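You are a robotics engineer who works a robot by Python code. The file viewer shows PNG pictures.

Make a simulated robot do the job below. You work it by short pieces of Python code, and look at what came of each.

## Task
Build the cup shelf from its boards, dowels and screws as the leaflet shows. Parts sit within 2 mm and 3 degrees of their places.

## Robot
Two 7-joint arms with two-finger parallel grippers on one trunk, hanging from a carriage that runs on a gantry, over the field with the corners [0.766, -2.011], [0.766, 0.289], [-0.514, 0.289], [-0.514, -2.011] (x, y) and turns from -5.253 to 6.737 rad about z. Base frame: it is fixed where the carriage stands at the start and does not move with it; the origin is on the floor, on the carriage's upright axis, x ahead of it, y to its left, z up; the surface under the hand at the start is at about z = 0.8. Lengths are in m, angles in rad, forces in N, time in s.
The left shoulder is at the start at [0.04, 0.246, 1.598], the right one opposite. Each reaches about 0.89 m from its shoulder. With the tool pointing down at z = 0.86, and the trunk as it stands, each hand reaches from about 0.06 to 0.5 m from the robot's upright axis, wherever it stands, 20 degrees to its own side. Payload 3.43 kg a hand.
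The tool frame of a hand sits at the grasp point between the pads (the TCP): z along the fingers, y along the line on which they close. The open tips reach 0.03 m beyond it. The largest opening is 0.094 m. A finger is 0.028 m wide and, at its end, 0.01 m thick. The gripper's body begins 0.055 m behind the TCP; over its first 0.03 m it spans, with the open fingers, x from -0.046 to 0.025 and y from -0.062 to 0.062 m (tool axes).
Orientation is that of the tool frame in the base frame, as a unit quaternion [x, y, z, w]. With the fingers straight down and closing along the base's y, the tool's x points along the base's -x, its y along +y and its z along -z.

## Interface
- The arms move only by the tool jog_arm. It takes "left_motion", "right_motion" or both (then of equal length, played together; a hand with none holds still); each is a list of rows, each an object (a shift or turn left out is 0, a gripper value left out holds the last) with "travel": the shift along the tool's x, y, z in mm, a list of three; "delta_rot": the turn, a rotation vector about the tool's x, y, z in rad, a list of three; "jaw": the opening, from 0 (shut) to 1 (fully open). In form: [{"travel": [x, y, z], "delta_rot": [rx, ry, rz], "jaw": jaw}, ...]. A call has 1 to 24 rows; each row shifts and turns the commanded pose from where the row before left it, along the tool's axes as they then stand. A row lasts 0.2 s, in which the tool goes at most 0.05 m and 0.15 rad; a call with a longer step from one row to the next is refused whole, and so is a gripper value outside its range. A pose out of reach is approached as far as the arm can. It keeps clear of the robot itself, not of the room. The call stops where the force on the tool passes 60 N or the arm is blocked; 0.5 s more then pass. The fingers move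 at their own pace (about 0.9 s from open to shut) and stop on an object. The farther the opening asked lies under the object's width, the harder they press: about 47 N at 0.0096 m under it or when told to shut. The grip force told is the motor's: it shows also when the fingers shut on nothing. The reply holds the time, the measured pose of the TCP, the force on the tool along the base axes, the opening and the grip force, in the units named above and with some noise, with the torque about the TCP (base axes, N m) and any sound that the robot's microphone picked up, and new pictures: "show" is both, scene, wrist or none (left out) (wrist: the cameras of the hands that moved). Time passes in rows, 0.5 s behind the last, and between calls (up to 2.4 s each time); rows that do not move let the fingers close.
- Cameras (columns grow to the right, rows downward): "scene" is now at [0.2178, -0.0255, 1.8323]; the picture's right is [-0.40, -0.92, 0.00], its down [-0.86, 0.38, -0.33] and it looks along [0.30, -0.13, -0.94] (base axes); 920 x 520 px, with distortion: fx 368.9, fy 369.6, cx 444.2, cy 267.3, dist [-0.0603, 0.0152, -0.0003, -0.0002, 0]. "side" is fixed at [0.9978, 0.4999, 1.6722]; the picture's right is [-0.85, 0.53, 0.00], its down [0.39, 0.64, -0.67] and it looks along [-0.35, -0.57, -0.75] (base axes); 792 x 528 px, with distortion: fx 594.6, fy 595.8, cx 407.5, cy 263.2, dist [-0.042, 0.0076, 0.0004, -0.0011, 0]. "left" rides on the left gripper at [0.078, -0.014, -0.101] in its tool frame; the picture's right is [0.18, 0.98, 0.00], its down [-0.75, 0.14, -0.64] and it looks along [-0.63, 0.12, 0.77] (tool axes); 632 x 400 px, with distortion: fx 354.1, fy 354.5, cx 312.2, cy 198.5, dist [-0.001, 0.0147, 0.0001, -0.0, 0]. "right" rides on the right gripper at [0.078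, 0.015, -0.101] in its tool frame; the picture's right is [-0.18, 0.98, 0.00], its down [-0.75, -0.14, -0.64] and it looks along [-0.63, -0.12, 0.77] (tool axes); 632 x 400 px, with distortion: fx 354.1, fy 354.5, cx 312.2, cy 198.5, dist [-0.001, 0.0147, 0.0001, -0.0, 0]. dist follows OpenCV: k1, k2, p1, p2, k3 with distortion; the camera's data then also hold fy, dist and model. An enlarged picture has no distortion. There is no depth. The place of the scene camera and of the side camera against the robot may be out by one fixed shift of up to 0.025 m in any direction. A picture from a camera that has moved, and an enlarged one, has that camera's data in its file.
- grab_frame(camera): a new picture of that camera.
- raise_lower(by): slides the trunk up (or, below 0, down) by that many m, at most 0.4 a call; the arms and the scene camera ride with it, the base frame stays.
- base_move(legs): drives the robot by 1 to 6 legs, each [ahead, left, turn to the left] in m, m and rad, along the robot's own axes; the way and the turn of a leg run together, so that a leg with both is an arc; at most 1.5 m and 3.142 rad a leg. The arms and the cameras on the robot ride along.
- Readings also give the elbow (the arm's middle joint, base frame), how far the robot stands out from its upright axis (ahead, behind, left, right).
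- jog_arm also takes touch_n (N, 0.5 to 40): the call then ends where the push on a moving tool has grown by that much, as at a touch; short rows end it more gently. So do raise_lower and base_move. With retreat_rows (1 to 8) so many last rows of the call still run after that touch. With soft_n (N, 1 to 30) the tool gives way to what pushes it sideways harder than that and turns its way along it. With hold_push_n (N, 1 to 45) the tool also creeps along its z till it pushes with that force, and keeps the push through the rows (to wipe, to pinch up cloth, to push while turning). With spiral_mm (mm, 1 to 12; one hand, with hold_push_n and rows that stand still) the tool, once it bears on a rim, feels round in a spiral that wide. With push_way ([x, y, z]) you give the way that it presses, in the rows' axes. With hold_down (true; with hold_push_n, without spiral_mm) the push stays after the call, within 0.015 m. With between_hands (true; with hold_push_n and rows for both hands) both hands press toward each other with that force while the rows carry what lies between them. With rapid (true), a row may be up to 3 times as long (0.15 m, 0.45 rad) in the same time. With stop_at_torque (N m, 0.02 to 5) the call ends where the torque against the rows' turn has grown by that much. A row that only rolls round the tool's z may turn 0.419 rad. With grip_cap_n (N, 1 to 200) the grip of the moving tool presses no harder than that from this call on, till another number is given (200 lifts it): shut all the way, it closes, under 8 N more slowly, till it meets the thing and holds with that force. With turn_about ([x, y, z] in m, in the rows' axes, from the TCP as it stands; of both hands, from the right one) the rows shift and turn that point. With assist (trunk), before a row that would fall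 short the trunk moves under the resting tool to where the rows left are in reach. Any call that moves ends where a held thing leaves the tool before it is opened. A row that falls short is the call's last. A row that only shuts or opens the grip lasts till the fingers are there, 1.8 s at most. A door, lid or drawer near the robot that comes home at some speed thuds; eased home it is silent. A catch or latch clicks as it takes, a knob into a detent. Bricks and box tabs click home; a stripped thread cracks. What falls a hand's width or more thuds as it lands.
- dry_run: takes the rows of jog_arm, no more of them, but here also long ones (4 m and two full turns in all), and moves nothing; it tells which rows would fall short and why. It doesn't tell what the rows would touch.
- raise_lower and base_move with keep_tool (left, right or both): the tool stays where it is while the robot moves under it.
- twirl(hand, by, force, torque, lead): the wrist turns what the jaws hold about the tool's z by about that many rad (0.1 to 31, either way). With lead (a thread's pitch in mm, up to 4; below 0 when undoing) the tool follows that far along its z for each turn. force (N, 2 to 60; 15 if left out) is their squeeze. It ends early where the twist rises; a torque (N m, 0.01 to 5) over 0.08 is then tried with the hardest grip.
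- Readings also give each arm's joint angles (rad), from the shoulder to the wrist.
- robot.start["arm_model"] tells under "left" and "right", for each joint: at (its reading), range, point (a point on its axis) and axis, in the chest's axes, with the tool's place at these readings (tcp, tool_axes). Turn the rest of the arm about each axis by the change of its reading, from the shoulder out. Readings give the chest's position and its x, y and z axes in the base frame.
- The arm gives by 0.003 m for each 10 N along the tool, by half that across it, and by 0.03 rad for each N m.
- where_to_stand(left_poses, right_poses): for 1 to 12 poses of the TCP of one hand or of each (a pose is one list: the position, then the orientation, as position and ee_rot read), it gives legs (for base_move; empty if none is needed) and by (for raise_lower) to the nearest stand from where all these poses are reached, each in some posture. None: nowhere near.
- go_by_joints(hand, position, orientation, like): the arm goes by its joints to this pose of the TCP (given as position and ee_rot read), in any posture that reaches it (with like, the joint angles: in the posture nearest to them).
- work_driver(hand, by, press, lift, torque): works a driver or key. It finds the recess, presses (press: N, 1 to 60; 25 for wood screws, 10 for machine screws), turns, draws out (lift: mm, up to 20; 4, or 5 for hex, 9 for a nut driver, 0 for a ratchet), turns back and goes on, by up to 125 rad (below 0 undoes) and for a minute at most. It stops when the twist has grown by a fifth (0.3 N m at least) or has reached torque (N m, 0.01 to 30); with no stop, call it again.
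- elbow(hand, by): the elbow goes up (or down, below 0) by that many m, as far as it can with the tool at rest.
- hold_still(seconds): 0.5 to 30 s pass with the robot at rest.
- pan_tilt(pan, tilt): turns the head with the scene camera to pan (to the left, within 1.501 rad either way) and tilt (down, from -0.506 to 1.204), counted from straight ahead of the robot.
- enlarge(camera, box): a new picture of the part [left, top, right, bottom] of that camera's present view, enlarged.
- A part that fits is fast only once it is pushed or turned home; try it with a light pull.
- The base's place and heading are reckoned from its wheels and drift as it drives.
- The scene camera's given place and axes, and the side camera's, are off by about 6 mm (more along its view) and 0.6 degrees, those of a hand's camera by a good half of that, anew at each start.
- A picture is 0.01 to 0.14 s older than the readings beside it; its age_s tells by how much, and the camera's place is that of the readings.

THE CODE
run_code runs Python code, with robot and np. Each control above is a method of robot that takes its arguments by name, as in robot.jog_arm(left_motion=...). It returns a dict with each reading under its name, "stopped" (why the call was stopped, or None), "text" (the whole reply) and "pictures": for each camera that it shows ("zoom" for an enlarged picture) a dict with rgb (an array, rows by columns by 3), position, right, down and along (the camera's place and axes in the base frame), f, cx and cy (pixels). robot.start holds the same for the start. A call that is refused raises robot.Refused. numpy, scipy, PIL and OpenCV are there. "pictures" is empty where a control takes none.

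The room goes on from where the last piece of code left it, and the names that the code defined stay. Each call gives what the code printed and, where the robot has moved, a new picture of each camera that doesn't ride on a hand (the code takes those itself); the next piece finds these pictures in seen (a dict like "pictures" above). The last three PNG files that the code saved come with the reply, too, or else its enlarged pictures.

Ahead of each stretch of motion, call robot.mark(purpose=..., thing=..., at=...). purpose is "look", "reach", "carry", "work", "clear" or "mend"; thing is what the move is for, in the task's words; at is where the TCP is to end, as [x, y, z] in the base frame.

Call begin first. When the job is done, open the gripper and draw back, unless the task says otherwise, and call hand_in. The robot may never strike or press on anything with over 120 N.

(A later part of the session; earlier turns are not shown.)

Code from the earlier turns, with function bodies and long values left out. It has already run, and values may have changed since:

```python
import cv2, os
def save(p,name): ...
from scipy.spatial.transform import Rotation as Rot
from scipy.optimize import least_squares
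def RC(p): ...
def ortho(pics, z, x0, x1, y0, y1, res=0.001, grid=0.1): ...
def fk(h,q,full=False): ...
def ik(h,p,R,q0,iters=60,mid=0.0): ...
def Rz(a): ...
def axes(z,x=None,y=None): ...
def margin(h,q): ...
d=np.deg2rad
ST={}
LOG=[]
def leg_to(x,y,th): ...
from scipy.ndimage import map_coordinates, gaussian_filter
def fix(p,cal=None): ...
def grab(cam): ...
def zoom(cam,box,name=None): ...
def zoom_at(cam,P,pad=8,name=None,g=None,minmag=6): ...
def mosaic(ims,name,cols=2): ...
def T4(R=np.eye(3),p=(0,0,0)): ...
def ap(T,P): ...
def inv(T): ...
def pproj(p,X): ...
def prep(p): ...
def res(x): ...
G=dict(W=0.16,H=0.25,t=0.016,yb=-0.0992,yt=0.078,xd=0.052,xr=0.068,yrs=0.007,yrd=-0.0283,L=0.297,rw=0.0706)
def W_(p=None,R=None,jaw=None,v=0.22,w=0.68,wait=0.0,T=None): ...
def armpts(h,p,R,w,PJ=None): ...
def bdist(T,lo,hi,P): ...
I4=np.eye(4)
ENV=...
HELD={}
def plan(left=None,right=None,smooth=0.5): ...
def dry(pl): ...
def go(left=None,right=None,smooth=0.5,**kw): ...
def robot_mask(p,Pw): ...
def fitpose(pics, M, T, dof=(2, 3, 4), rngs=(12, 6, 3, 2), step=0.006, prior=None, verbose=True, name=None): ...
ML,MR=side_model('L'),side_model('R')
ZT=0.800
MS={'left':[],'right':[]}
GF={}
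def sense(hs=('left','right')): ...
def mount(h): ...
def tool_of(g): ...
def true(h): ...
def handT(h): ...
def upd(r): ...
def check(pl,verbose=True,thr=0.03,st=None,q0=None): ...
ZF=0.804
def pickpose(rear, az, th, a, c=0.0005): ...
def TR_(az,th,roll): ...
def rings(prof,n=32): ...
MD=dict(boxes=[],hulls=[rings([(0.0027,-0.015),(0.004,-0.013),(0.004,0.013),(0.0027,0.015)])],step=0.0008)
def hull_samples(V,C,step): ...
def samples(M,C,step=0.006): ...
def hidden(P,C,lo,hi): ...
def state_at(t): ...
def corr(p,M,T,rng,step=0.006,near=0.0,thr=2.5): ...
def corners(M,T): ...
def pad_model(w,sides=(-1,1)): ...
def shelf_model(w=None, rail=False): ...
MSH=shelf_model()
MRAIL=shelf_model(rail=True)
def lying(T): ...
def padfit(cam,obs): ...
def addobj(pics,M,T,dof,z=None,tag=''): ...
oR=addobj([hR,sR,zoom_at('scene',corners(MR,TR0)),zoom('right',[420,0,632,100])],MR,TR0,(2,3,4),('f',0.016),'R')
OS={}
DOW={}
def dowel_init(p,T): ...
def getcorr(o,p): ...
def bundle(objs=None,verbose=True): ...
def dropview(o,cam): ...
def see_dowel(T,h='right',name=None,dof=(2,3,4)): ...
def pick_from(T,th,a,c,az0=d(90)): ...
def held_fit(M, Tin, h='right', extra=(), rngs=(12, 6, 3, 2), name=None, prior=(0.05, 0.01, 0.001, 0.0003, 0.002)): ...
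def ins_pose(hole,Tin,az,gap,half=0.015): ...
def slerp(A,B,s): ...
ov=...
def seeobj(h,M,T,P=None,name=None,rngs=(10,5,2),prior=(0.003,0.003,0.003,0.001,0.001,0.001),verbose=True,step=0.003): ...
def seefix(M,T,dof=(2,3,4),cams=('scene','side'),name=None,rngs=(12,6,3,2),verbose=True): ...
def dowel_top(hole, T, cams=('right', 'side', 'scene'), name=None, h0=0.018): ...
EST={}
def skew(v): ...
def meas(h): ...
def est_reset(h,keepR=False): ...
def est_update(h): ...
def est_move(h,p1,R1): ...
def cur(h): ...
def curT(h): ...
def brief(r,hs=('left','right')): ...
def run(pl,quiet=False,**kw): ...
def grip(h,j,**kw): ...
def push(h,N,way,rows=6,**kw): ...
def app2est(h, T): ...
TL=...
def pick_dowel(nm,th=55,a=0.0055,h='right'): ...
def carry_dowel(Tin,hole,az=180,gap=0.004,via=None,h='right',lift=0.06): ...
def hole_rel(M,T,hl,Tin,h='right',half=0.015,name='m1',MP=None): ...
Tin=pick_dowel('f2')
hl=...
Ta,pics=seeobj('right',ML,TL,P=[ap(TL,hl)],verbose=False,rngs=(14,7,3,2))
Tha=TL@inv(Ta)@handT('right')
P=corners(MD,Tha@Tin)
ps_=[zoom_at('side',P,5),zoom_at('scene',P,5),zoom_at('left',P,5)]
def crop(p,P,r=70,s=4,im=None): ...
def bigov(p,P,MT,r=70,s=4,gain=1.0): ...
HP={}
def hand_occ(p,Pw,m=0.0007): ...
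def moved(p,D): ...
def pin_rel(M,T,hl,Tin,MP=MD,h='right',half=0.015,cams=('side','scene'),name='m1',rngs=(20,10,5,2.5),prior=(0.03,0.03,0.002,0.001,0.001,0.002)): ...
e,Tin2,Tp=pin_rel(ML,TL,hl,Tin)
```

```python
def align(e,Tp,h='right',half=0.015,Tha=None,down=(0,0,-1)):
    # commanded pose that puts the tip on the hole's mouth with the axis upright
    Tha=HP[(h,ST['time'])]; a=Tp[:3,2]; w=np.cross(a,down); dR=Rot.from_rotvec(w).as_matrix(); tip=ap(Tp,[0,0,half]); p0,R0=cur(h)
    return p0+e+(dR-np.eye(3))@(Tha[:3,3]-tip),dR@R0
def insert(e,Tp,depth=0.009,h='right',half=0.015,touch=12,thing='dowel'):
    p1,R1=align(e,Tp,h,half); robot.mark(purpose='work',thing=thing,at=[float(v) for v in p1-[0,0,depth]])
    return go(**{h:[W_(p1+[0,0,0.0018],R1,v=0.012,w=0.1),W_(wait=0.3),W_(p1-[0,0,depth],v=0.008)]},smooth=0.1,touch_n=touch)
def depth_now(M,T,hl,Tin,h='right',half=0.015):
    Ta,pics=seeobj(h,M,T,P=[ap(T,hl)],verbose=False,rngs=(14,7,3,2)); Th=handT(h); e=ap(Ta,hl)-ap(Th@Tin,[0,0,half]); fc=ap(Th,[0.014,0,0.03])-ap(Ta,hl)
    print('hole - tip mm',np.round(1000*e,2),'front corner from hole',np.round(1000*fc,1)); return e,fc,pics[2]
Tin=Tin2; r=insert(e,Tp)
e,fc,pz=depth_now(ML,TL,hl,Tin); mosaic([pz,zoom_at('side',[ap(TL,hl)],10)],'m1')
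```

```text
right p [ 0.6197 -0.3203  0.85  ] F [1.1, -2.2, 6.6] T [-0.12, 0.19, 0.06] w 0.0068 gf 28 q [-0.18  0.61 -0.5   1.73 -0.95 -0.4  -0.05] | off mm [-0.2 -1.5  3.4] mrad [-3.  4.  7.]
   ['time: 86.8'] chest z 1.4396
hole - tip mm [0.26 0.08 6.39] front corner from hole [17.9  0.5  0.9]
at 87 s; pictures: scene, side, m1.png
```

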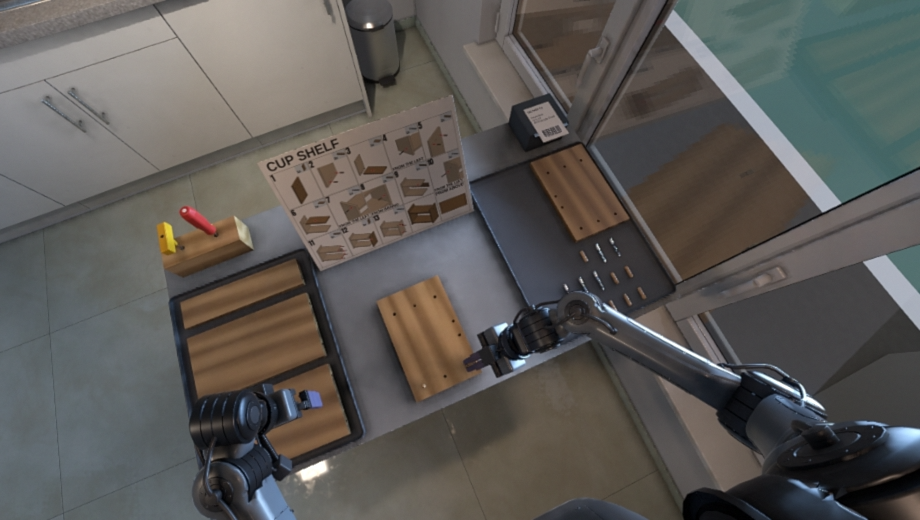

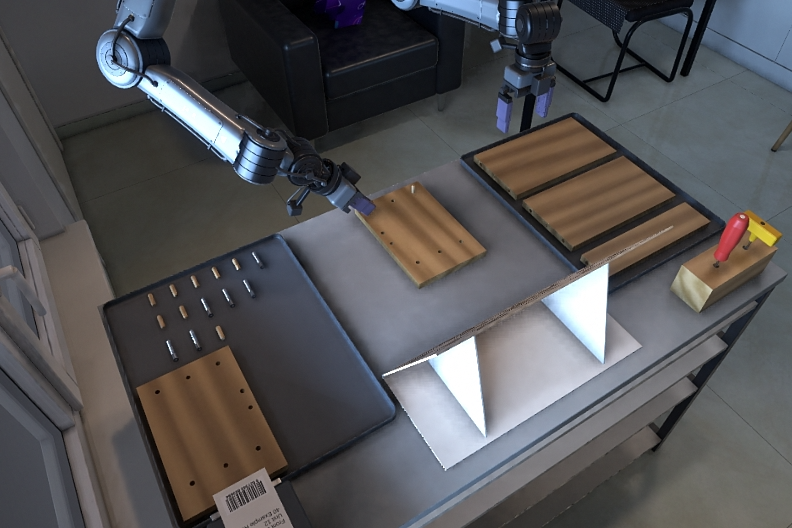

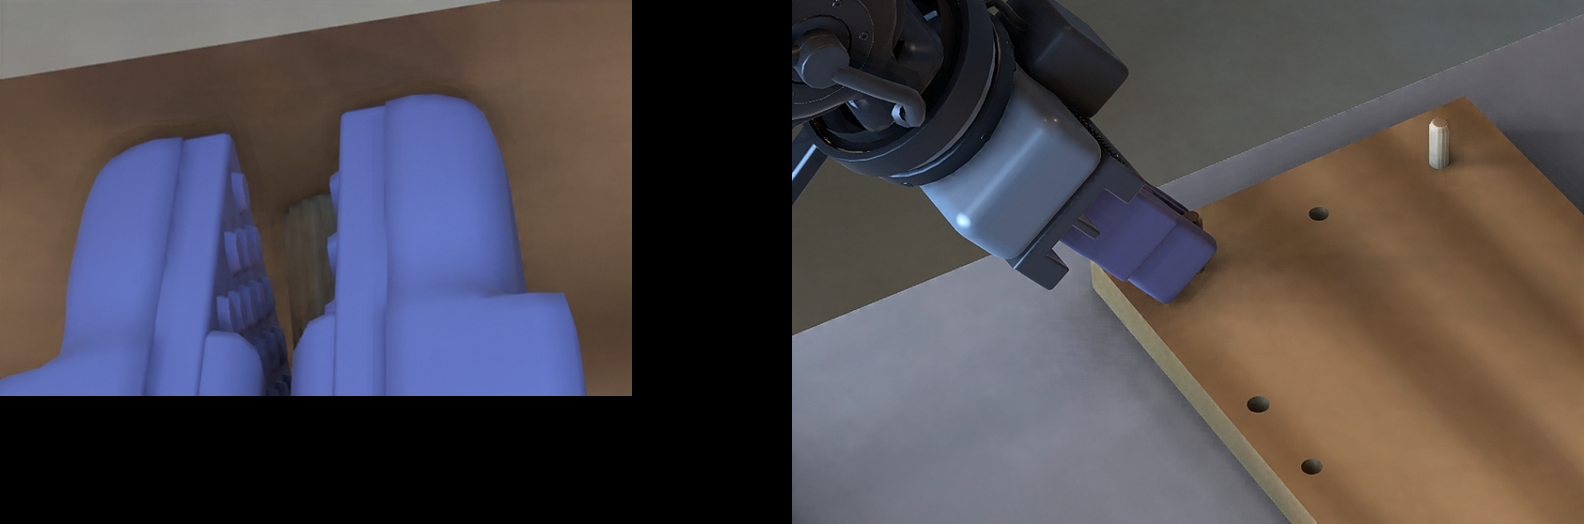

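```python
def press_home(M,T,hl,fc,room=0.009,N=24,h='right',rows=7):
    HELD.pop(h,None); p0,R0=cur(h); F=np.array(ST[h+'_wrist_force']); hd=np.array([fc[0],fc[1],0]); hd/=np.linalg.norm(hd)
    t=p0-hd*(np.hypot(fc[0],fc[1])-0.0025)+[0,0,room-fc[2]+0.00035*max(0,F[2])]
    go(**{h:[W_(p0+[0,0,0.00035*max(0,F[2])],v=0.02,jaw=0.17),W_(wait=0.4),W_(t,v=0.05)]},smooth=0.2,quiet=True)
    grip(h,0,grip_cap_n=200)
    e,f0,_=depth_now(M,T,hl,Tin,h)
    push(h,N,R0.T@[0,0,-1],rows)
    e,f1,pz=depth_now(M,T,hl,Tin,h); print('sank %.1f mm'%(1000*(f0[2]-f1[2]))); return pz
pz=press_home(ML,TL,hl,fc); mosaic([pz,zoom_at('side',[ap(TL,hl)],10)],'m1')
```

```text
right p [ 0.6052 -0.3212  0.8586] F [0.0, 0.5, -0.3] T [-0.07, 0.0, 0.01] w 0.0060 gf 48 q [-0.18  0.6  -0.51  1.76 -0.95 -0.43 -0.02] | off mm [ 0.4 -1.2  0.9] mrad [-4.  3. -2.]
   ['time: 89.1'] chest z 1.4396
hole - tip mm [15.19  0.27 -1.97] front corner from hole [3.  0.2 9.3]
right p [ 0.6063 -0.3193  0.8486] F [-0.3, -1.2, 13.3] T [-0.19, 0.31, 0.07] w 0.0060 gf 47 q [-0.17  0.59 -0.52  1.72 -0.94 -0.42 -0.04] | off mm [-0.1 -0.2  4.4] mrad [-3.  3.  3.]
   ['time: 90.7'] chest z 1.4396
hole - tip mm [16.18  0.28  6.86] front corner from hole [2.  0.2 0.5]
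sank 8.9 mm
at 91 s; pictures: scene, side, m1.png
```

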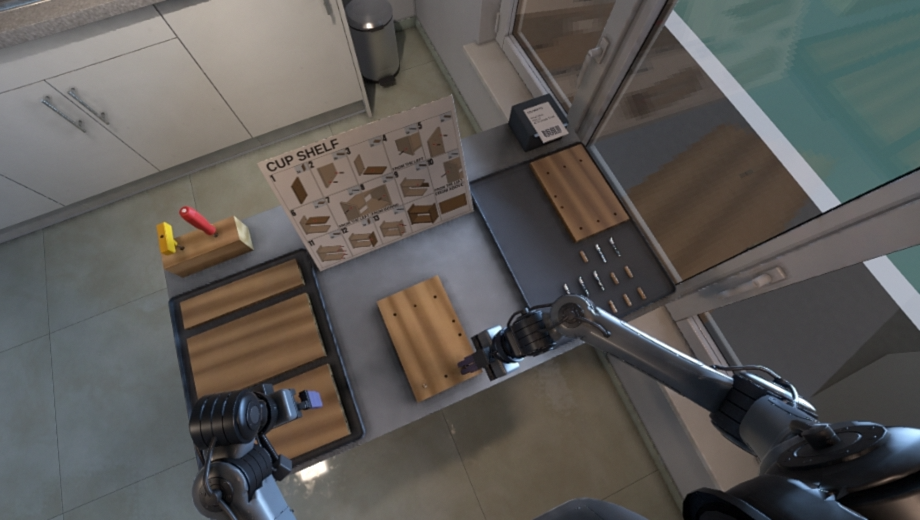

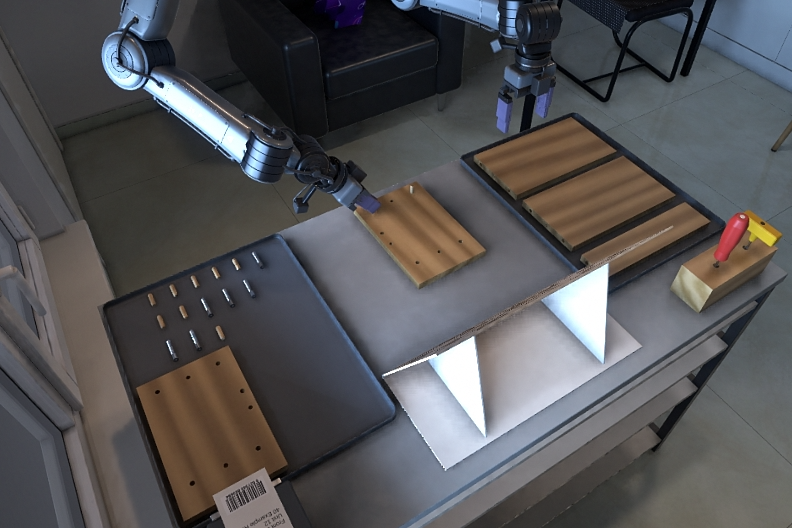

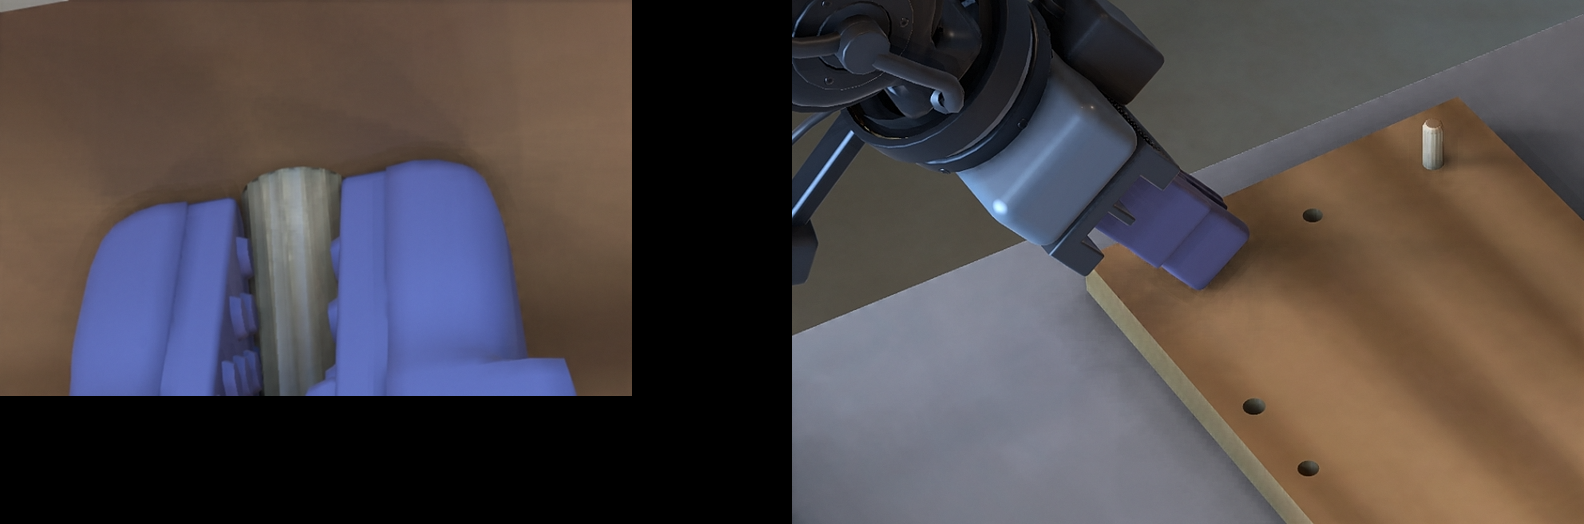

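```python
def dowel_height(T,hl,cams=('side',),h=None,M=None,name='m1',rng=(0.008,0.027)):
    ims=[];out=[]
    for c in cams:
        Tb=T
        if c in('left','right'): Tb,_=seeobj(c,M,T,verbose=False,rngs=(14,7,3,2))
        hole=ap(Tb,hl); p=zoom_at(c,[hole,hole+[0,0,0.025]],10); sm=prep(p); best=(0,0)
        for hh in np.arange(rng[0],rng[1],0.0002):
            Td=T4(np.eye(3),hole+[0,0,hh-0.015]); Po,To=samples(MD,ap(inv(Td),p['position'])); k=Po[:,2]>0.0125; Pw=ap(Td,Po[k])
            uv=pproj(p,Pw); t=pproj(p,Pw+1e-4*To[k])-uv; t/=np.linalg.norm(t,axis=1)[:,None]; n=np.c_[-t[:,1],t[:,0]]
            g=np.sqrt(sum((map_coordinates(s,(uv+1.2*n).T[::-1],order=1)-map_coordinates(s,(uv-1.2*n).T[::-1],order=1))**2 for s in sm)); sc=np.minimum(g,25).mean()
            if sc>best[0]: best=(sc,hh)
        out.append(best[1]); Td=T4(np.eye(3),hole+[0,0,best[1]-0.015]); big=c in('left','right')
        ims.append(bigov(p,[hole+[0,0,0.01]],[(MD,Td)],r=140 if big else 56,s=2 if big else 5,gain=1.3))
    print('stands out mm',np.round(np.array(out)*1000,1)); return out,ims
p0,R0=cur('right'); robot.mark(purpose='clear',thing='dowel',at=[float(v) for v in p0+[0.02,0,0.045]])
go(right=[W_(p0+[0,0,0.005],v=0.03,jaw=0.3),W_(wait=0.4),W_(p0+[0.02,0,0.045],v=0.1)],smooth=0.3)
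TL=seefix(ML,TL)
o1,i1=dowel_height(TL,[G['xd'],G['yb'],0],('side','right'),M=ML); o2,i2=dowel_height(TL,[-G['xd'],G['yb'],0],('side',),M=ML); mosaic(i1+i2,'m1',3)
```

```text
right p [ 0.6252 -0.321   0.8872] F [-0.2, 0.8, -0.2] T [0.03, -0.02, 0.01] w 0.0281 gf 0 q [-0.2   0.68 -0.47  1.87 -1.   -0.41  0.07] | off mm [-1.1 -1.9 -2. ] mrad [ 2. -2.  4.]
   ['time: 92.7'] chest z 1.4395
   scene 217 pts, median |e| 0.18 px
   side 312 pts, median |e| 0.16 px
  pose [ 0.5439 -0.2277  0.816 ] euler zyx deg [-0.34  0.    0.  ]
stands out mm [10.6 19. ]
stands out mm [15.2]
at 93 s; pictures: scene, side, m1.png
```

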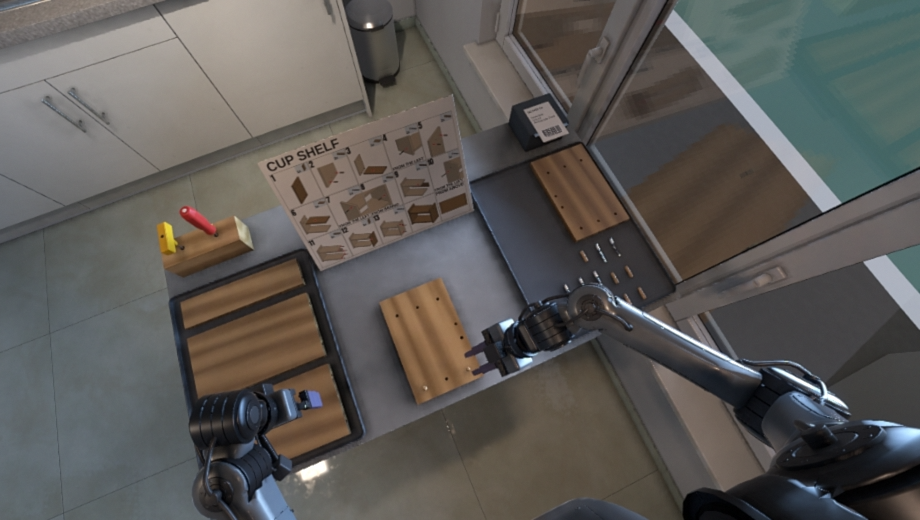

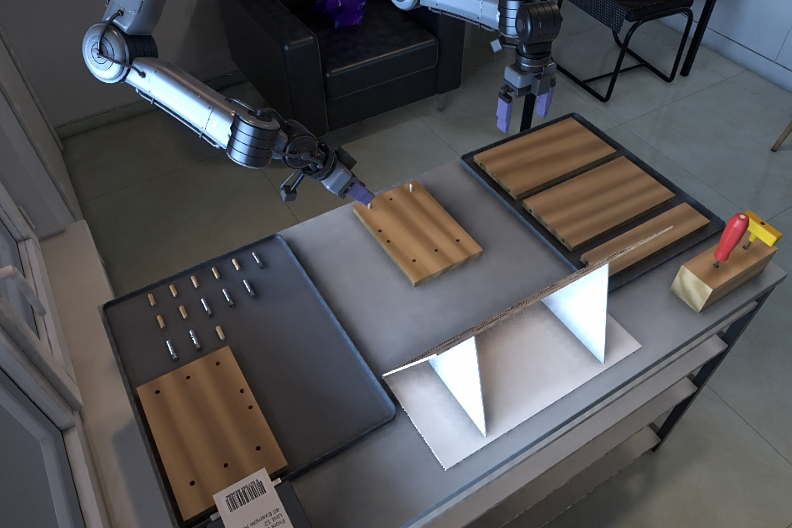

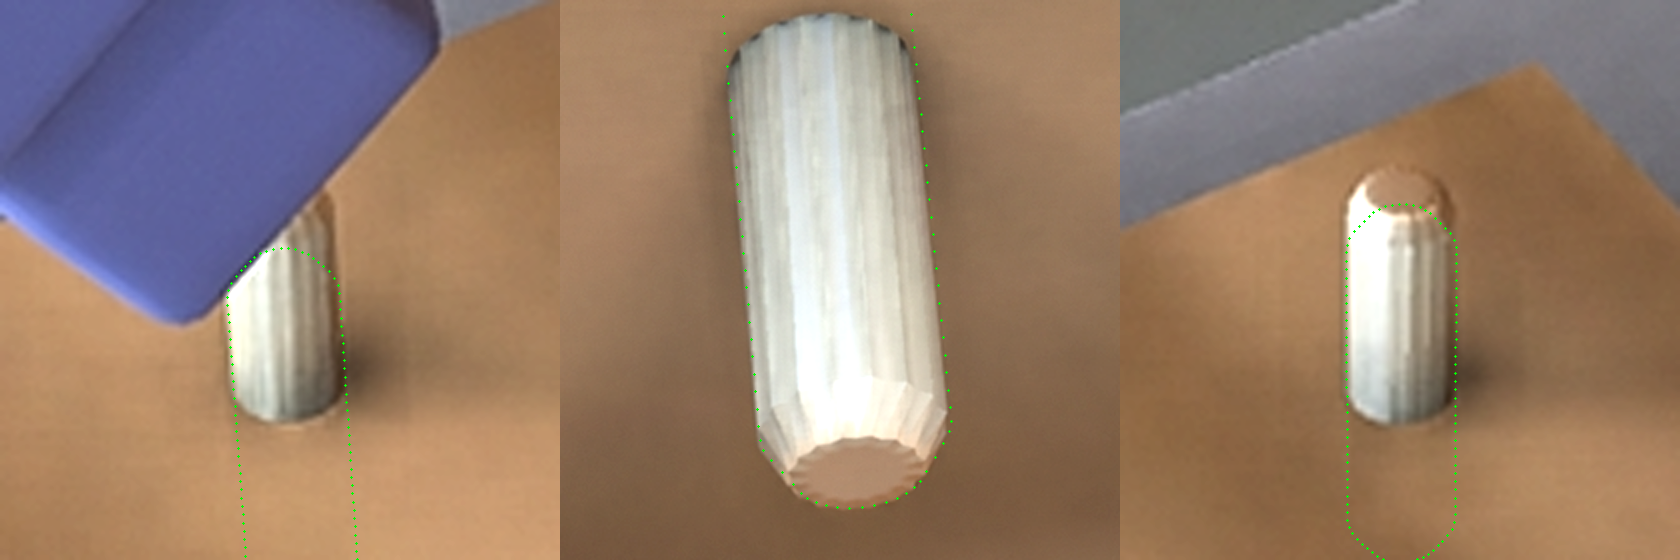

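```python
ENV['sideL']=(TL,*ML['boxes'][0]); ENV['dow1']=(TL,[-0.056,G['yb']-0.004,0],[0.056,G['yb']+0.004,0.019])
hz2=[grab('scene'),zoom('scene',[150,250,400,391]),zoom('scene',[160,370,400,505])]; sz2=[zoom('side',[455,100,735,287]),zoom('side',[640,190,792,320])]
save(ortho(hz2,0.816,-0.08,0.40,-0.42,0.27,res=0.0006,grid=0.05),'m1.png'); save(ortho([grab('side')]+sz2,0.816,-0.08,0.40,-0.42,0.27,res=0.0006,grid=0.05),'m2.png')
```

```text
at 93 s; pictures: m1.png, m2.png
```

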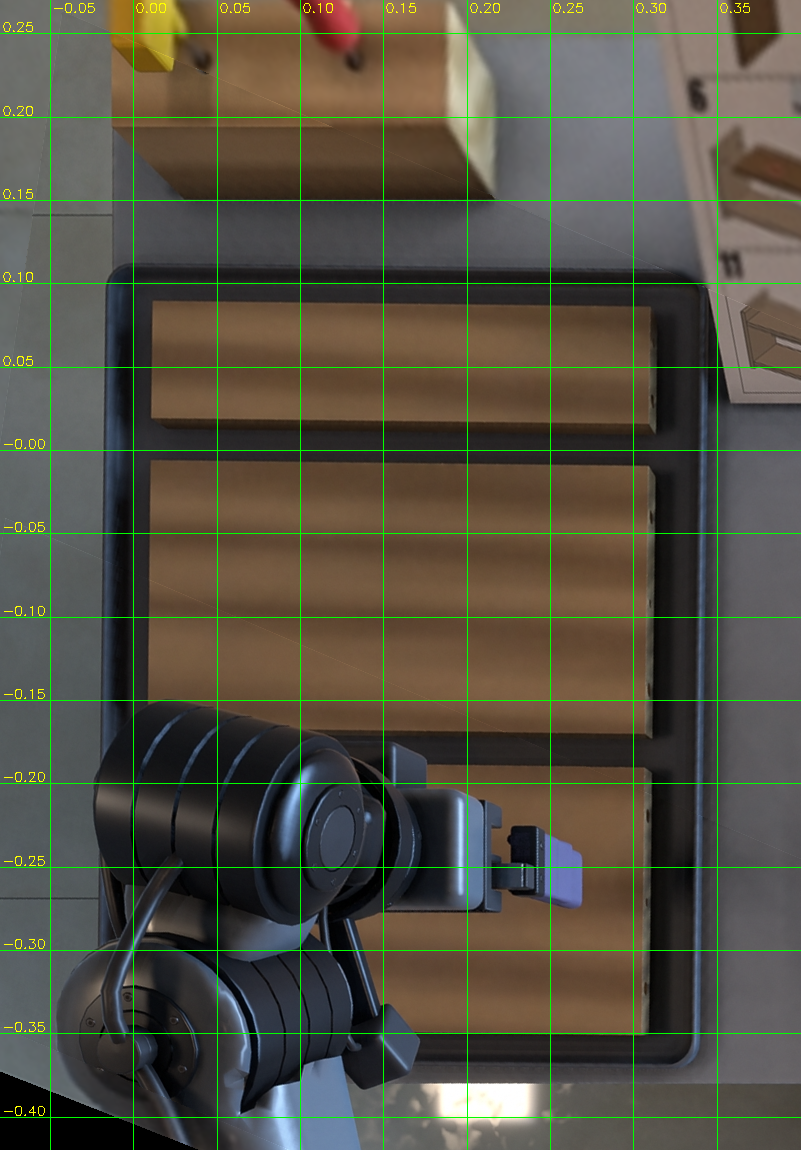

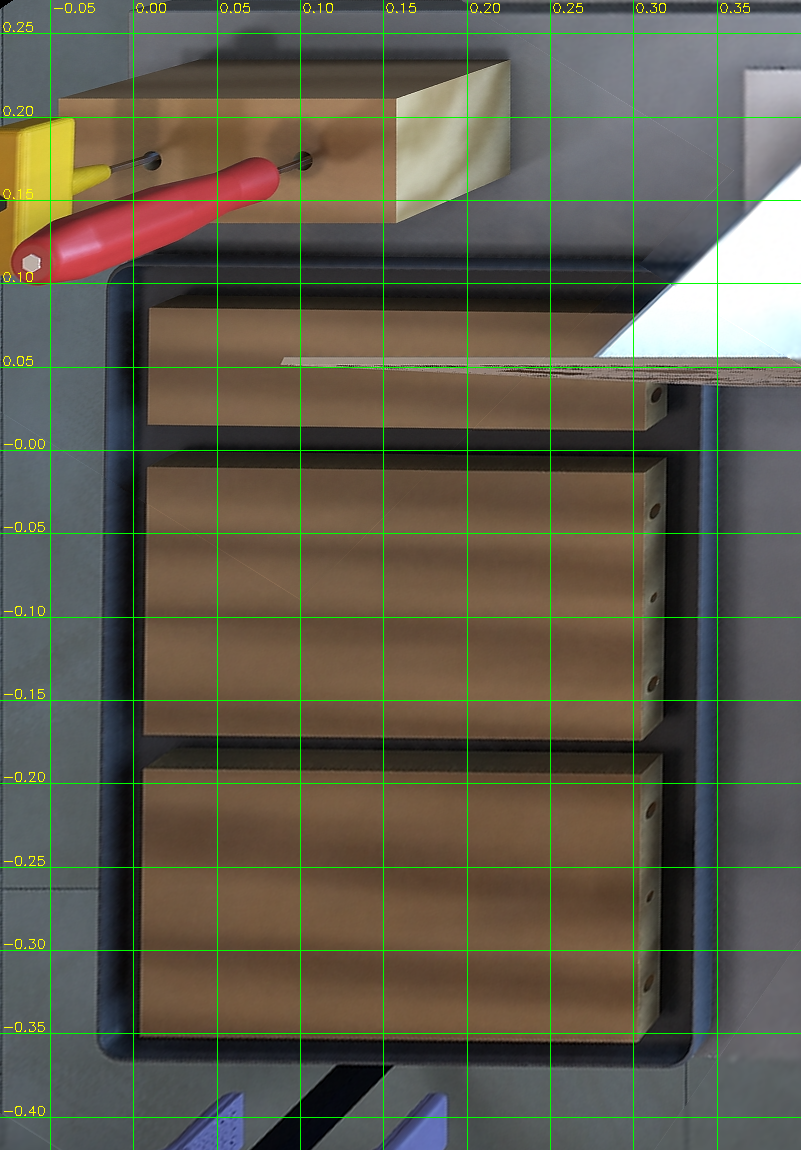

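```python
DRIFT=np.eye(4); RAW=[None]
def upd(r,again=False):
    RAW[0]=r; s={k:v for k,v in r.items() if k not in ('pictures','arm_model')}
    for h in ('left','right'):
        if h+'_position' in s:
            s[h+'_position']=ap(DRIFT,s[h+'_position']); s[h+'_ee_rot']=(Rot.from_matrix(DRIFT[:3,:3])*Rot.from_quat(s[h+'_ee_rot'])).as_quat()
    if 'chest position' in s:
        s['chest position']=ap(DRIFT,s['chest position']); x,y,t=s['robot x, y, heading']; q=ap(DRIFT,[x,y,0]); s['robot x, y, heading']=[q[0],q[1],t+np.arctan2(DRIFT[1,0],DRIFT[0,0])]
    ST.update({k:v for k,v in s.items() if k!='text'}); LOG.append(dict(ST,text=s['text'])); sense()
    if again:
        for h in MS: MS[h].pop()
    return r
def tag(p,cam):
    p=dict(p); p['cam']=cam; R,C=RC(p)
    if cam!='side': R=R@DRIFT[:3,:3].T; C=ap(DRIFT,C)
    p['R0'],p['C0']=R,C; p['t']=ST['time']; return fix(p)
def stand():
    x,y,t=ST['robot x, y, heading']; return [x,y,t,ST['chest position'][2]]
def register(objs,name=None,rngs=(16,8,4,2)):
    global DRIFT
    g=grab('scene'); items=[(zoom_at('scene',corners(M,T),12,g=g),M,T) for M,T in objs]; c=np.mean([T[:3,3] for M,T in objs],0); x=np.zeros(3)
    def mk(x): return T4(np.eye(3),c+[x[0],x[1],0])@T4(Rz(x[2]))@T4(np.eye(3),-c)
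    for rng in rngs:
        Cs=[corr(p,M,mk(x)@T,rng,near=0.5) for p,M,T in items]
        f=lambda x: np.concatenate([((pproj(p,ap(mk(x)@T,Po))-uv)*n).sum(1) for (p,M,T),(Po,uv,n) in zip(items,Cs)])
        s=least_squares(f,x,loss='cauchy',f_scale=max(0.5,rng/5),x_scale=0.001); x=s.x
    print('drift step mm',np.round(x[:2]*1000,1),'mrad %.1f'%(x[2]*1000),'median px %.2f'%np.median(np.abs(s.fun)),[len(a[0]) for a in Cs])
    if name: mosaic([ov(p,(M,mk(x)@T)) for p,M,T in items],name)
    DRIFT=inv(mk(x))@DRIFT; upd(RAW[0],again=True)
    for h in MS: est_reset(h)
def drive(x,y,th=np.pi/2,**kw):
    r=upd(robot.base_move(legs=[leg_to(x,y,th)],**kw)); 
    for h in MS: est_reset(h)
    brief(r); print('   stand',np.round(stand(),4)); return r
TA,TB,TC=OS['A']['T'],OS['B']['T'],OS['C']['T']; TRr=oR['T']
robot.mark(purpose='reach',thing='bottom shelf board',at=[0.26,-0.27,0.85])
drive(0.18,-0.575)
register([(ML,TL),(MSH,TB),(MRAIL,TC)],name='m1')
```

```text
left p [-0.0631 -0.274   0.9685] F [-0.4, -0.6, 0.0] T [-0.03, -0.01, 0.02] w 0.0938 gf 0 q [-0.36 -0.19  0.19  2.16 -0.49 -1.8   0.24] | off mm [0. 0. 0.] mrad [0. 0. 0.]
right p [ 0.3127 -0.322   0.888 ] F [0.1, 0.3, -0.5] T [-0.01, 0.01, 0.0] w 0.0281 gf 0 q [-0.2   0.67 -0.47  1.87 -1.   -0.41  0.07] | off mm [0. 0. 0.] mrad [0. 0. 0.]
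   ['time: 95.2'] chest z 1.4396
   stand [ 0.1782 -0.5728  1.569   1.4396]
drift step mm [-0.1 -0. ] mrad 0.2 median px 0.19 [178, 182, 113]
at 95 s; pictures: scene, side, m1.png
```

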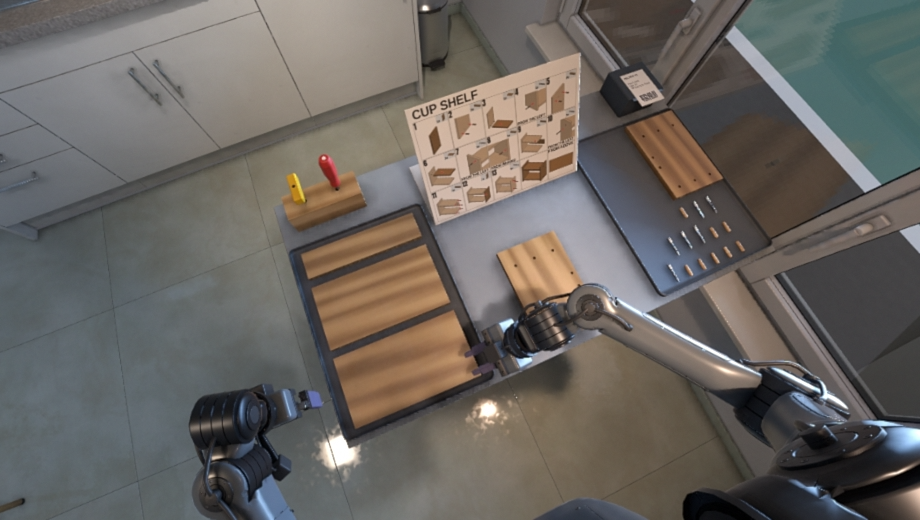

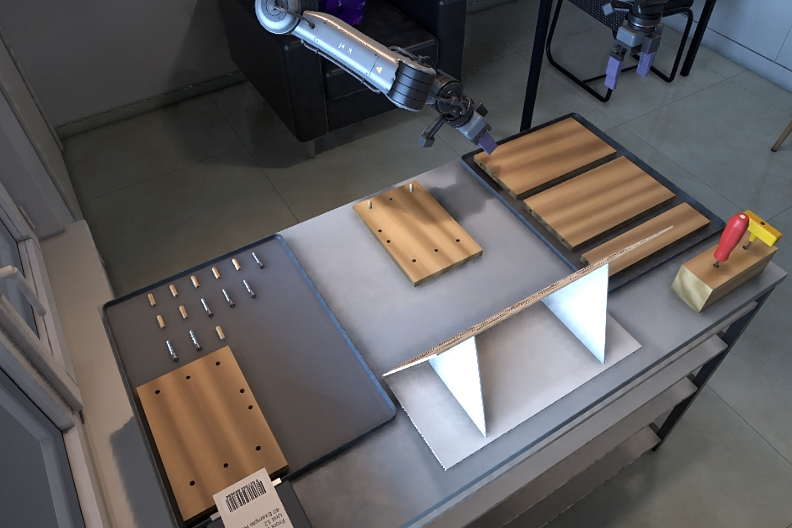

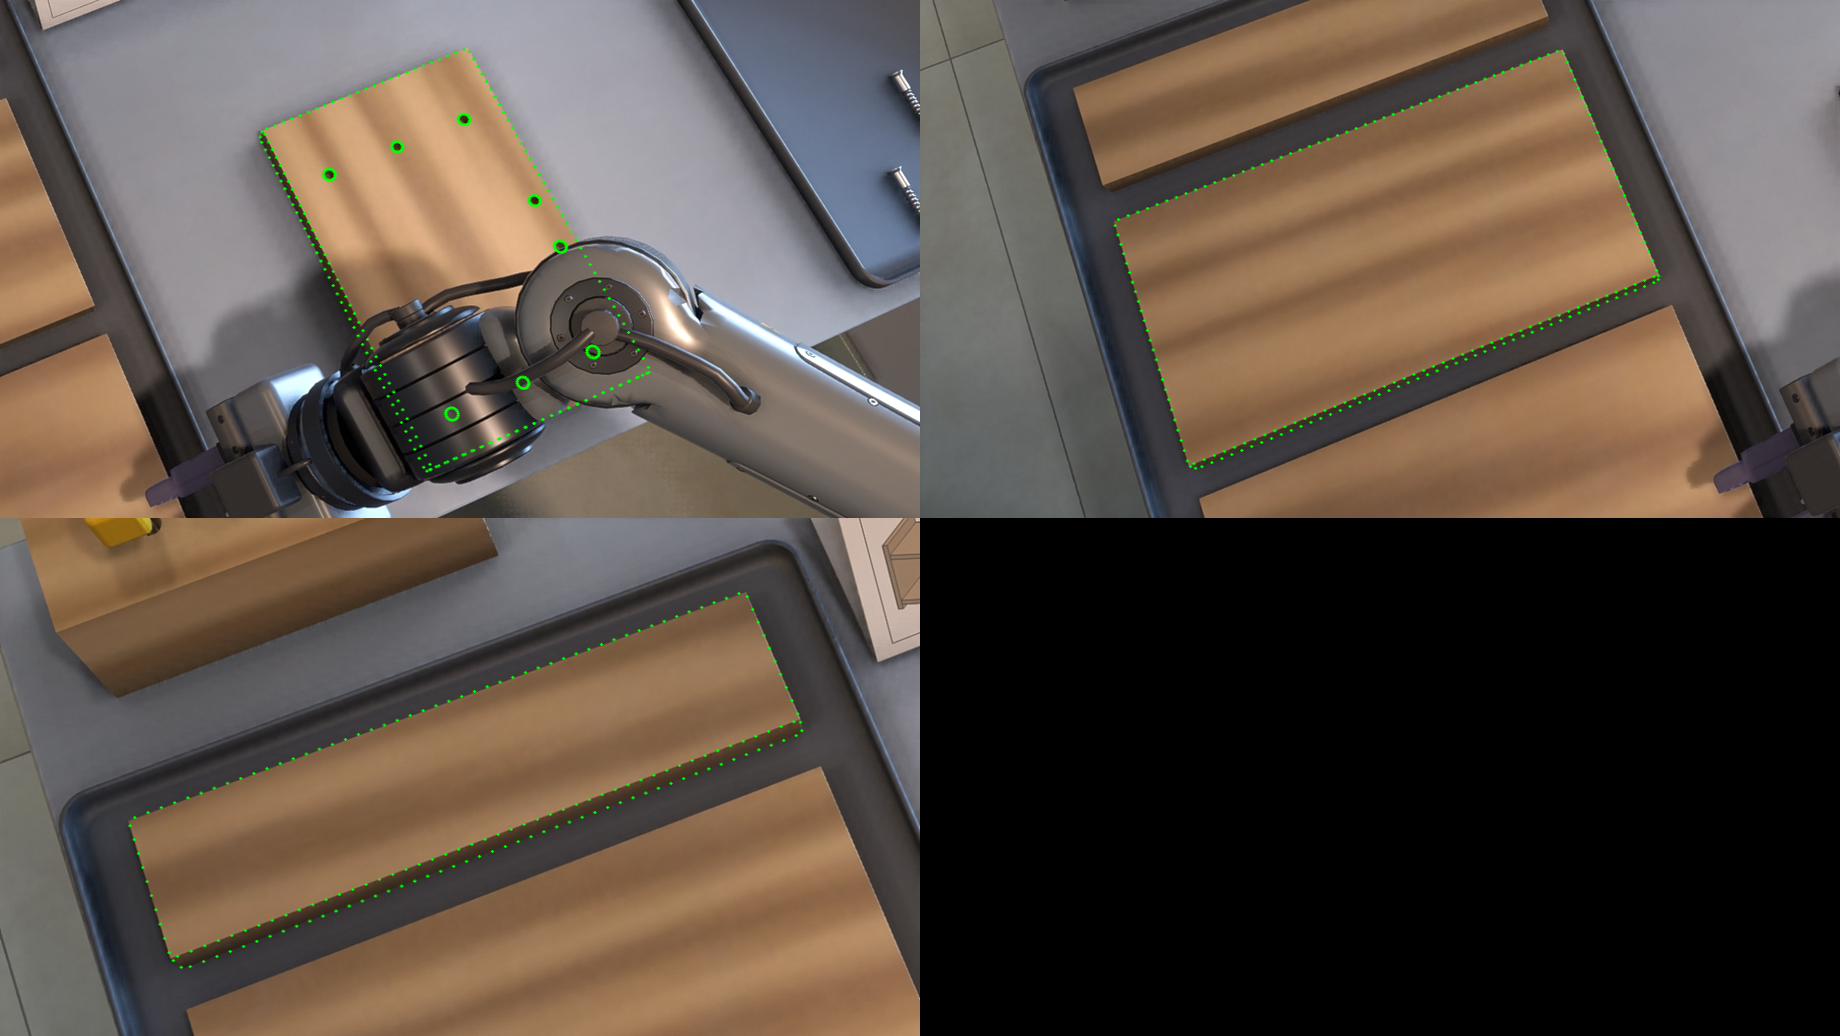

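```python
ENV.pop('trayL'); ENV['trayL']=(I4,[-0.02,-0.37,ZT],[0.34,0.112,ZF]); ENV['rimL1']=(I4,[-0.021,-0.37,ZT],[-0.013,0.112,0.816]); ENV['rimL2']=(I4,[0.333,-0.37,ZT],[0.343,0.112,0.816]); ENV['rimL3']=(I4,[-0.02,-0.371,ZT],[0.34,-0.362,0.816])
TA=seefix(MSH,TA,rngs=(6,3,2))
ENV['shA']=(TA,*MSH['boxes'][0]); ENV['shB']=(TB,*MSH['boxes'][0]); ENV['rail']=(TC,*MRAIL['boxes'][0])
def squeeze_poses(c,ax,half,gap,zc,tilt=12):
    # c: centre, ax: unit vector from the left hand to the right hand
    ax=np.array(ax,float); up=np.array([0,0,1.]); back=np.cross(ax,up); out={}
    for h,s in (('left',-1),('right',1)):
        R=axes(-s*ax*np.sin(d(tilt))-up*np.cos(d(tilt)),x=back); e=np.array([c[0],c[1],zc])+s*ax*(half+gap)
        sy=np.sign(R[:,1]@(s*ax)); out[h]=(e-R@[0,sy*0.047,0.03],R)
    return out
axA=TA[:3,2]*np.sign(TA[0,2]); SQ=squeeze_poses(TA[:3,3],axA,G['L']/2,0.004,ZF+0.0075)
pl=plan(left=[W_(SQ['left'][0]+[-0.005,0,0.04],SQ['left'][1]),W_(SQ['left'][0]+[0,0,0.012],v=0.06)],right=[W_(SQ['right'][0]+[0.005,0,0.04],SQ['right'][1],jaw=1.0),W_(SQ['right'][0]+[0,0,0.012],v=0.06)],smooth=0.4)
check(pl,thr=0.02); r=dry(pl)
if 'every row' in r['text']:
    robot.mark(purpose='reach',thing='bottom shelf board',at=[float(v) for v in SQ['left'][0]])
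    run(pl)
    for h in MS:
        Ta,pics=seeobj(h,MSH,TA,verbose=False); print(h,'apparent shift',np.round(1000*(Ta[:3,3]-TA[:3,3]),1),'hand vs aim',np.round(1000*((TA@inv(Ta)@handT(h))[:3,3]-SQ[h][0]),1))
    mosaic([ov(GF[h],(MSH,TA)) for h in MS],'m1')
    P=np.array([[0.045,0.2,0.87],[0.045,0.2,0.95]]); P2=np.array([[0.135,0.2,0.87],[0.135,0.2,0.98]])
    mosaic([zoom_at('scene',np.vstack([P,P2]),5),zoom_at('side',np.vstack([P,P2]),5)],'m2')
```

```text
scene 174 pts, median |e| 0.05 px
   side 226 pts, median |e| 0.18 px
  pose [ 0.158  -0.2692  0.812 ] euler zyx deg [89.31  0.   90.  ]
left 17 rows, margin 0.18 (j2@3), short 0.000, q [-0.35 -0.19  0.03  1.81 -0.4  -1.46  0.3 ] elbow [-0.01 -0.62  1.12]
right 17 rows, margin 0.04 (j5@13), short 0.000, q [-0.03  0.28 -0.45  1.68 -1.25 -1.13  1.73] elbow [ 0.5  -0.52  1.11]
  near: ['left fing-shA 5mm@7', 'right fing-shA 5mm@16', 'left fing-rimL1 10mm@7', 'right fing-rimL2 14mm@16', 'right fing-trayL 17mm@16', 'left fing-trayL 17mm@7']
dry: left hand would fall short: row 4 (row 4: the arm would meet the robot's body; short by 0.022 m and 0.035 rad; another posture of the arm reaches the last pose; with assist the robot looks for a place from which the rows are in reach)
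at 95 s; pictures: scene, side, 429_zoom.png, 431_zoom.png
```

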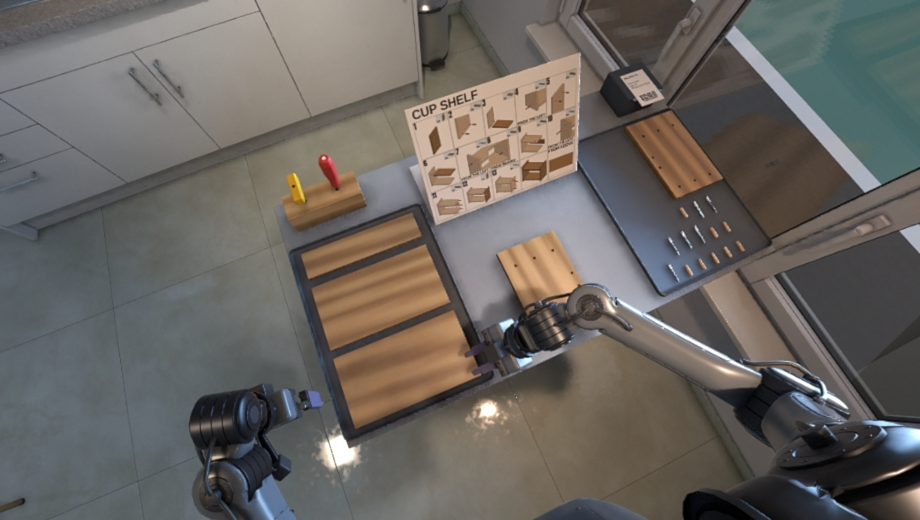

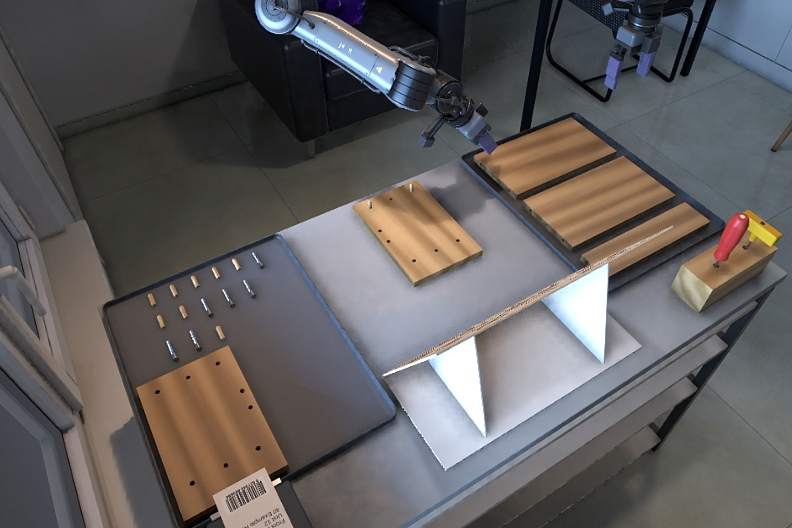

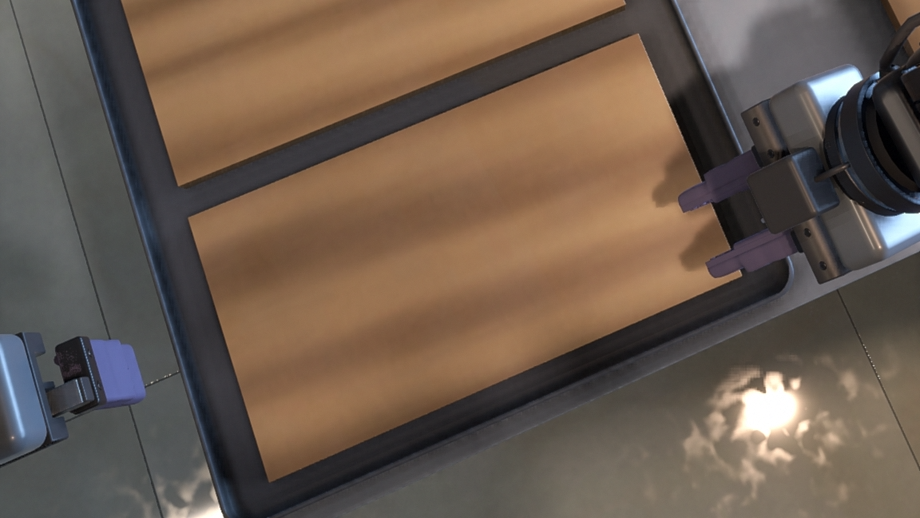

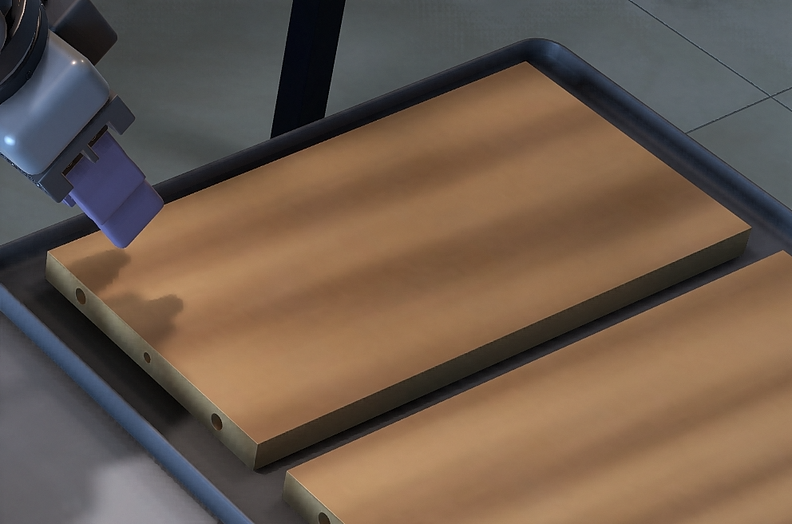

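```python
def joint_plan(h,p,R,like,n=16):
    st=stand(); Rb=Rz(st[2]); c=np.array([st[0],st[1],st[3]]); q1,ep,er=ik(h,Rb.T@(np.array(p)-c),Rb.T@R,np.array(like,float)); q0=np.array(ST[h+'_joint angles']); rep={}
    for i,q in enumerate(np.linspace(q0,q1,n)):
        pos,Rt,P,X=fk(h,q,True); parts=armpts(h,Rb@pos+c,Rb@Rt,ST[h+'_grip_width'],P@Rb.T+c)
        if h in HELD: parts['held']=(HELD[h]@(Rb@Rt).T+Rb@pos+c,0)
        o='left' if h=='right' else 'right'; PJ=fk(o,ST[o+'_joint angles'],True)[2]@Rb.T+c; other=armpts(o,*cur(o),ST[o+'_grip_width'],PJ)
        from scipy.spatial.distance import cdist
        for pn,(Pp,r) in parts.items():
            for en,(T,lo,hi) in ENV.items():
                dd=bdist(T,lo,hi,Pp).min()-r
                if dd<0.04 and dd<rep.get((pn,en),(9,))[0]: rep[(pn,en)]=(dd,i)
            for on,(P2,r2) in other.items():
                dd=cdist(Pp,P2).min()-r-r2
                if dd<0.04 and dd<rep.get((pn,'other '+on),(9,))[0]: rep[(pn,'other '+on)]=(dd,i)
    print('joints',np.round(q1,2),'err %.4f'%ep,'margin %.2f'%margin(h,q1).min(),'elbow',np.round(P[3]@Rb.T+c,2),['%s-%s %.0fmm@%d'%(k+(v[0]*1000,v[1])) for k,v in sorted(rep.items(),key=lambda a:a[1])]); return q1
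def by_joints(h,p,R,q):
    Di=inv(DRIFT); r=upd(robot.go_by_joints(hand=h,position=[float(v) for v in ap(Di,p)],orientation=[float(v) for v in Rot.from_matrix(Di[:3,:3]@R).as_quat()],like=[float(v) for v in q]))
    EST[h]=dict(p=np.array(p,float),R=R.copy(),P=np.diag([0.0004**2]*3+[0.001**2]*3)); brief(r,[h]); est_update(h); return r
hv=SQ['left'][0]+[-0.005,0,0.05]
q1=joint_plan('left',hv,SQ['left'][1],[-0.15,0.35,-0.6,1.8,0.4,-1.4,0.1])
robot.mark(purpose='reach',thing='bottom shelf board',at=[float(v) for v in SQ['left'][0]])
by_joints('left',hv,SQ['left'][1],q1)
pl=plan(left=[W_(wait=1.6),W_(SQ['left'][0]+[0,0,0.012],v=0.04)],right=[W_(SQ['right'][0]+[0.005,0,0.045],SQ['right'][1],jaw=1.0),W_(SQ['right'][0]+[0,0,0.012],v=0.06)],smooth=0.4)
check(pl,thr=0.02); r=dry(pl)
if 'every row' in r['text']:
    run(pl)
    for h in MS:
        Ta,pics=seeobj(h,MSH,TA,verbose=False); print(h,'apparent shift',np.round(1000*(Ta[:3,3]-TA[:3,3]),1),'hand vs aim',np.round(1000*((TA@inv(Ta)@handT(h))[:3,3]-SQ[h][0]),1))
    mosaic([ov(GF[h],(MSH,TA)) for h in MS],'m1')
    P=np.array([[0.045,0.2,0.87],[0.045,0.2,0.95]]); P2=np.array([[0.135,0.2,0.87],[0.135,0.2,0.98]])
    mosaic([zoom_at('scene',np.vstack([P,P2]),5),zoom_at('side',np.vstack([P,P2]),5)],'m2')
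```

```text
joints [-0.38 -0.19 -0.1   1.94  0.17 -1.57 -0.15] err 0.0000 margin 0.21 elbow [-0.   -0.63  1.12] []
Traceback (most recent call last):
  File "code60", line 22, in <module>
    by_joints('left',hv,SQ['left'][1],q1)
    ~~~~~~~~~^^^^^^^^^^^^^^^^^^^^^^^^^^^^
  File "code60", line 17, in by_joints
    Di=inv(DRIFT); r=upd(robot.go_by_joints(hand=h,position=[float(v) for v in ap(Di,p)],orientation=[float(v) for v in Rot.from_matrix(Di[:3,:3]@R).as_quat()],like=[float(v) for v in q]))
                         ~~~~~~~~~~~~~~~~~~^^^^^^^^^^^^^^^^^^^^^^^^^^^^^^^^^^^^^^^^^^^^^^^^^^^^^^^^^^^^^^^^^^^^^^^^^^^^^^^^^^^^^^^^^^^^^^^^^^^^^^^^^^^^^^^^^^^^^^^^^^^^^^^^^^^^^^^^^^^^^^^^
Refused: it found no way there; nothing moved
at 95 s; pictures: scene, side
```

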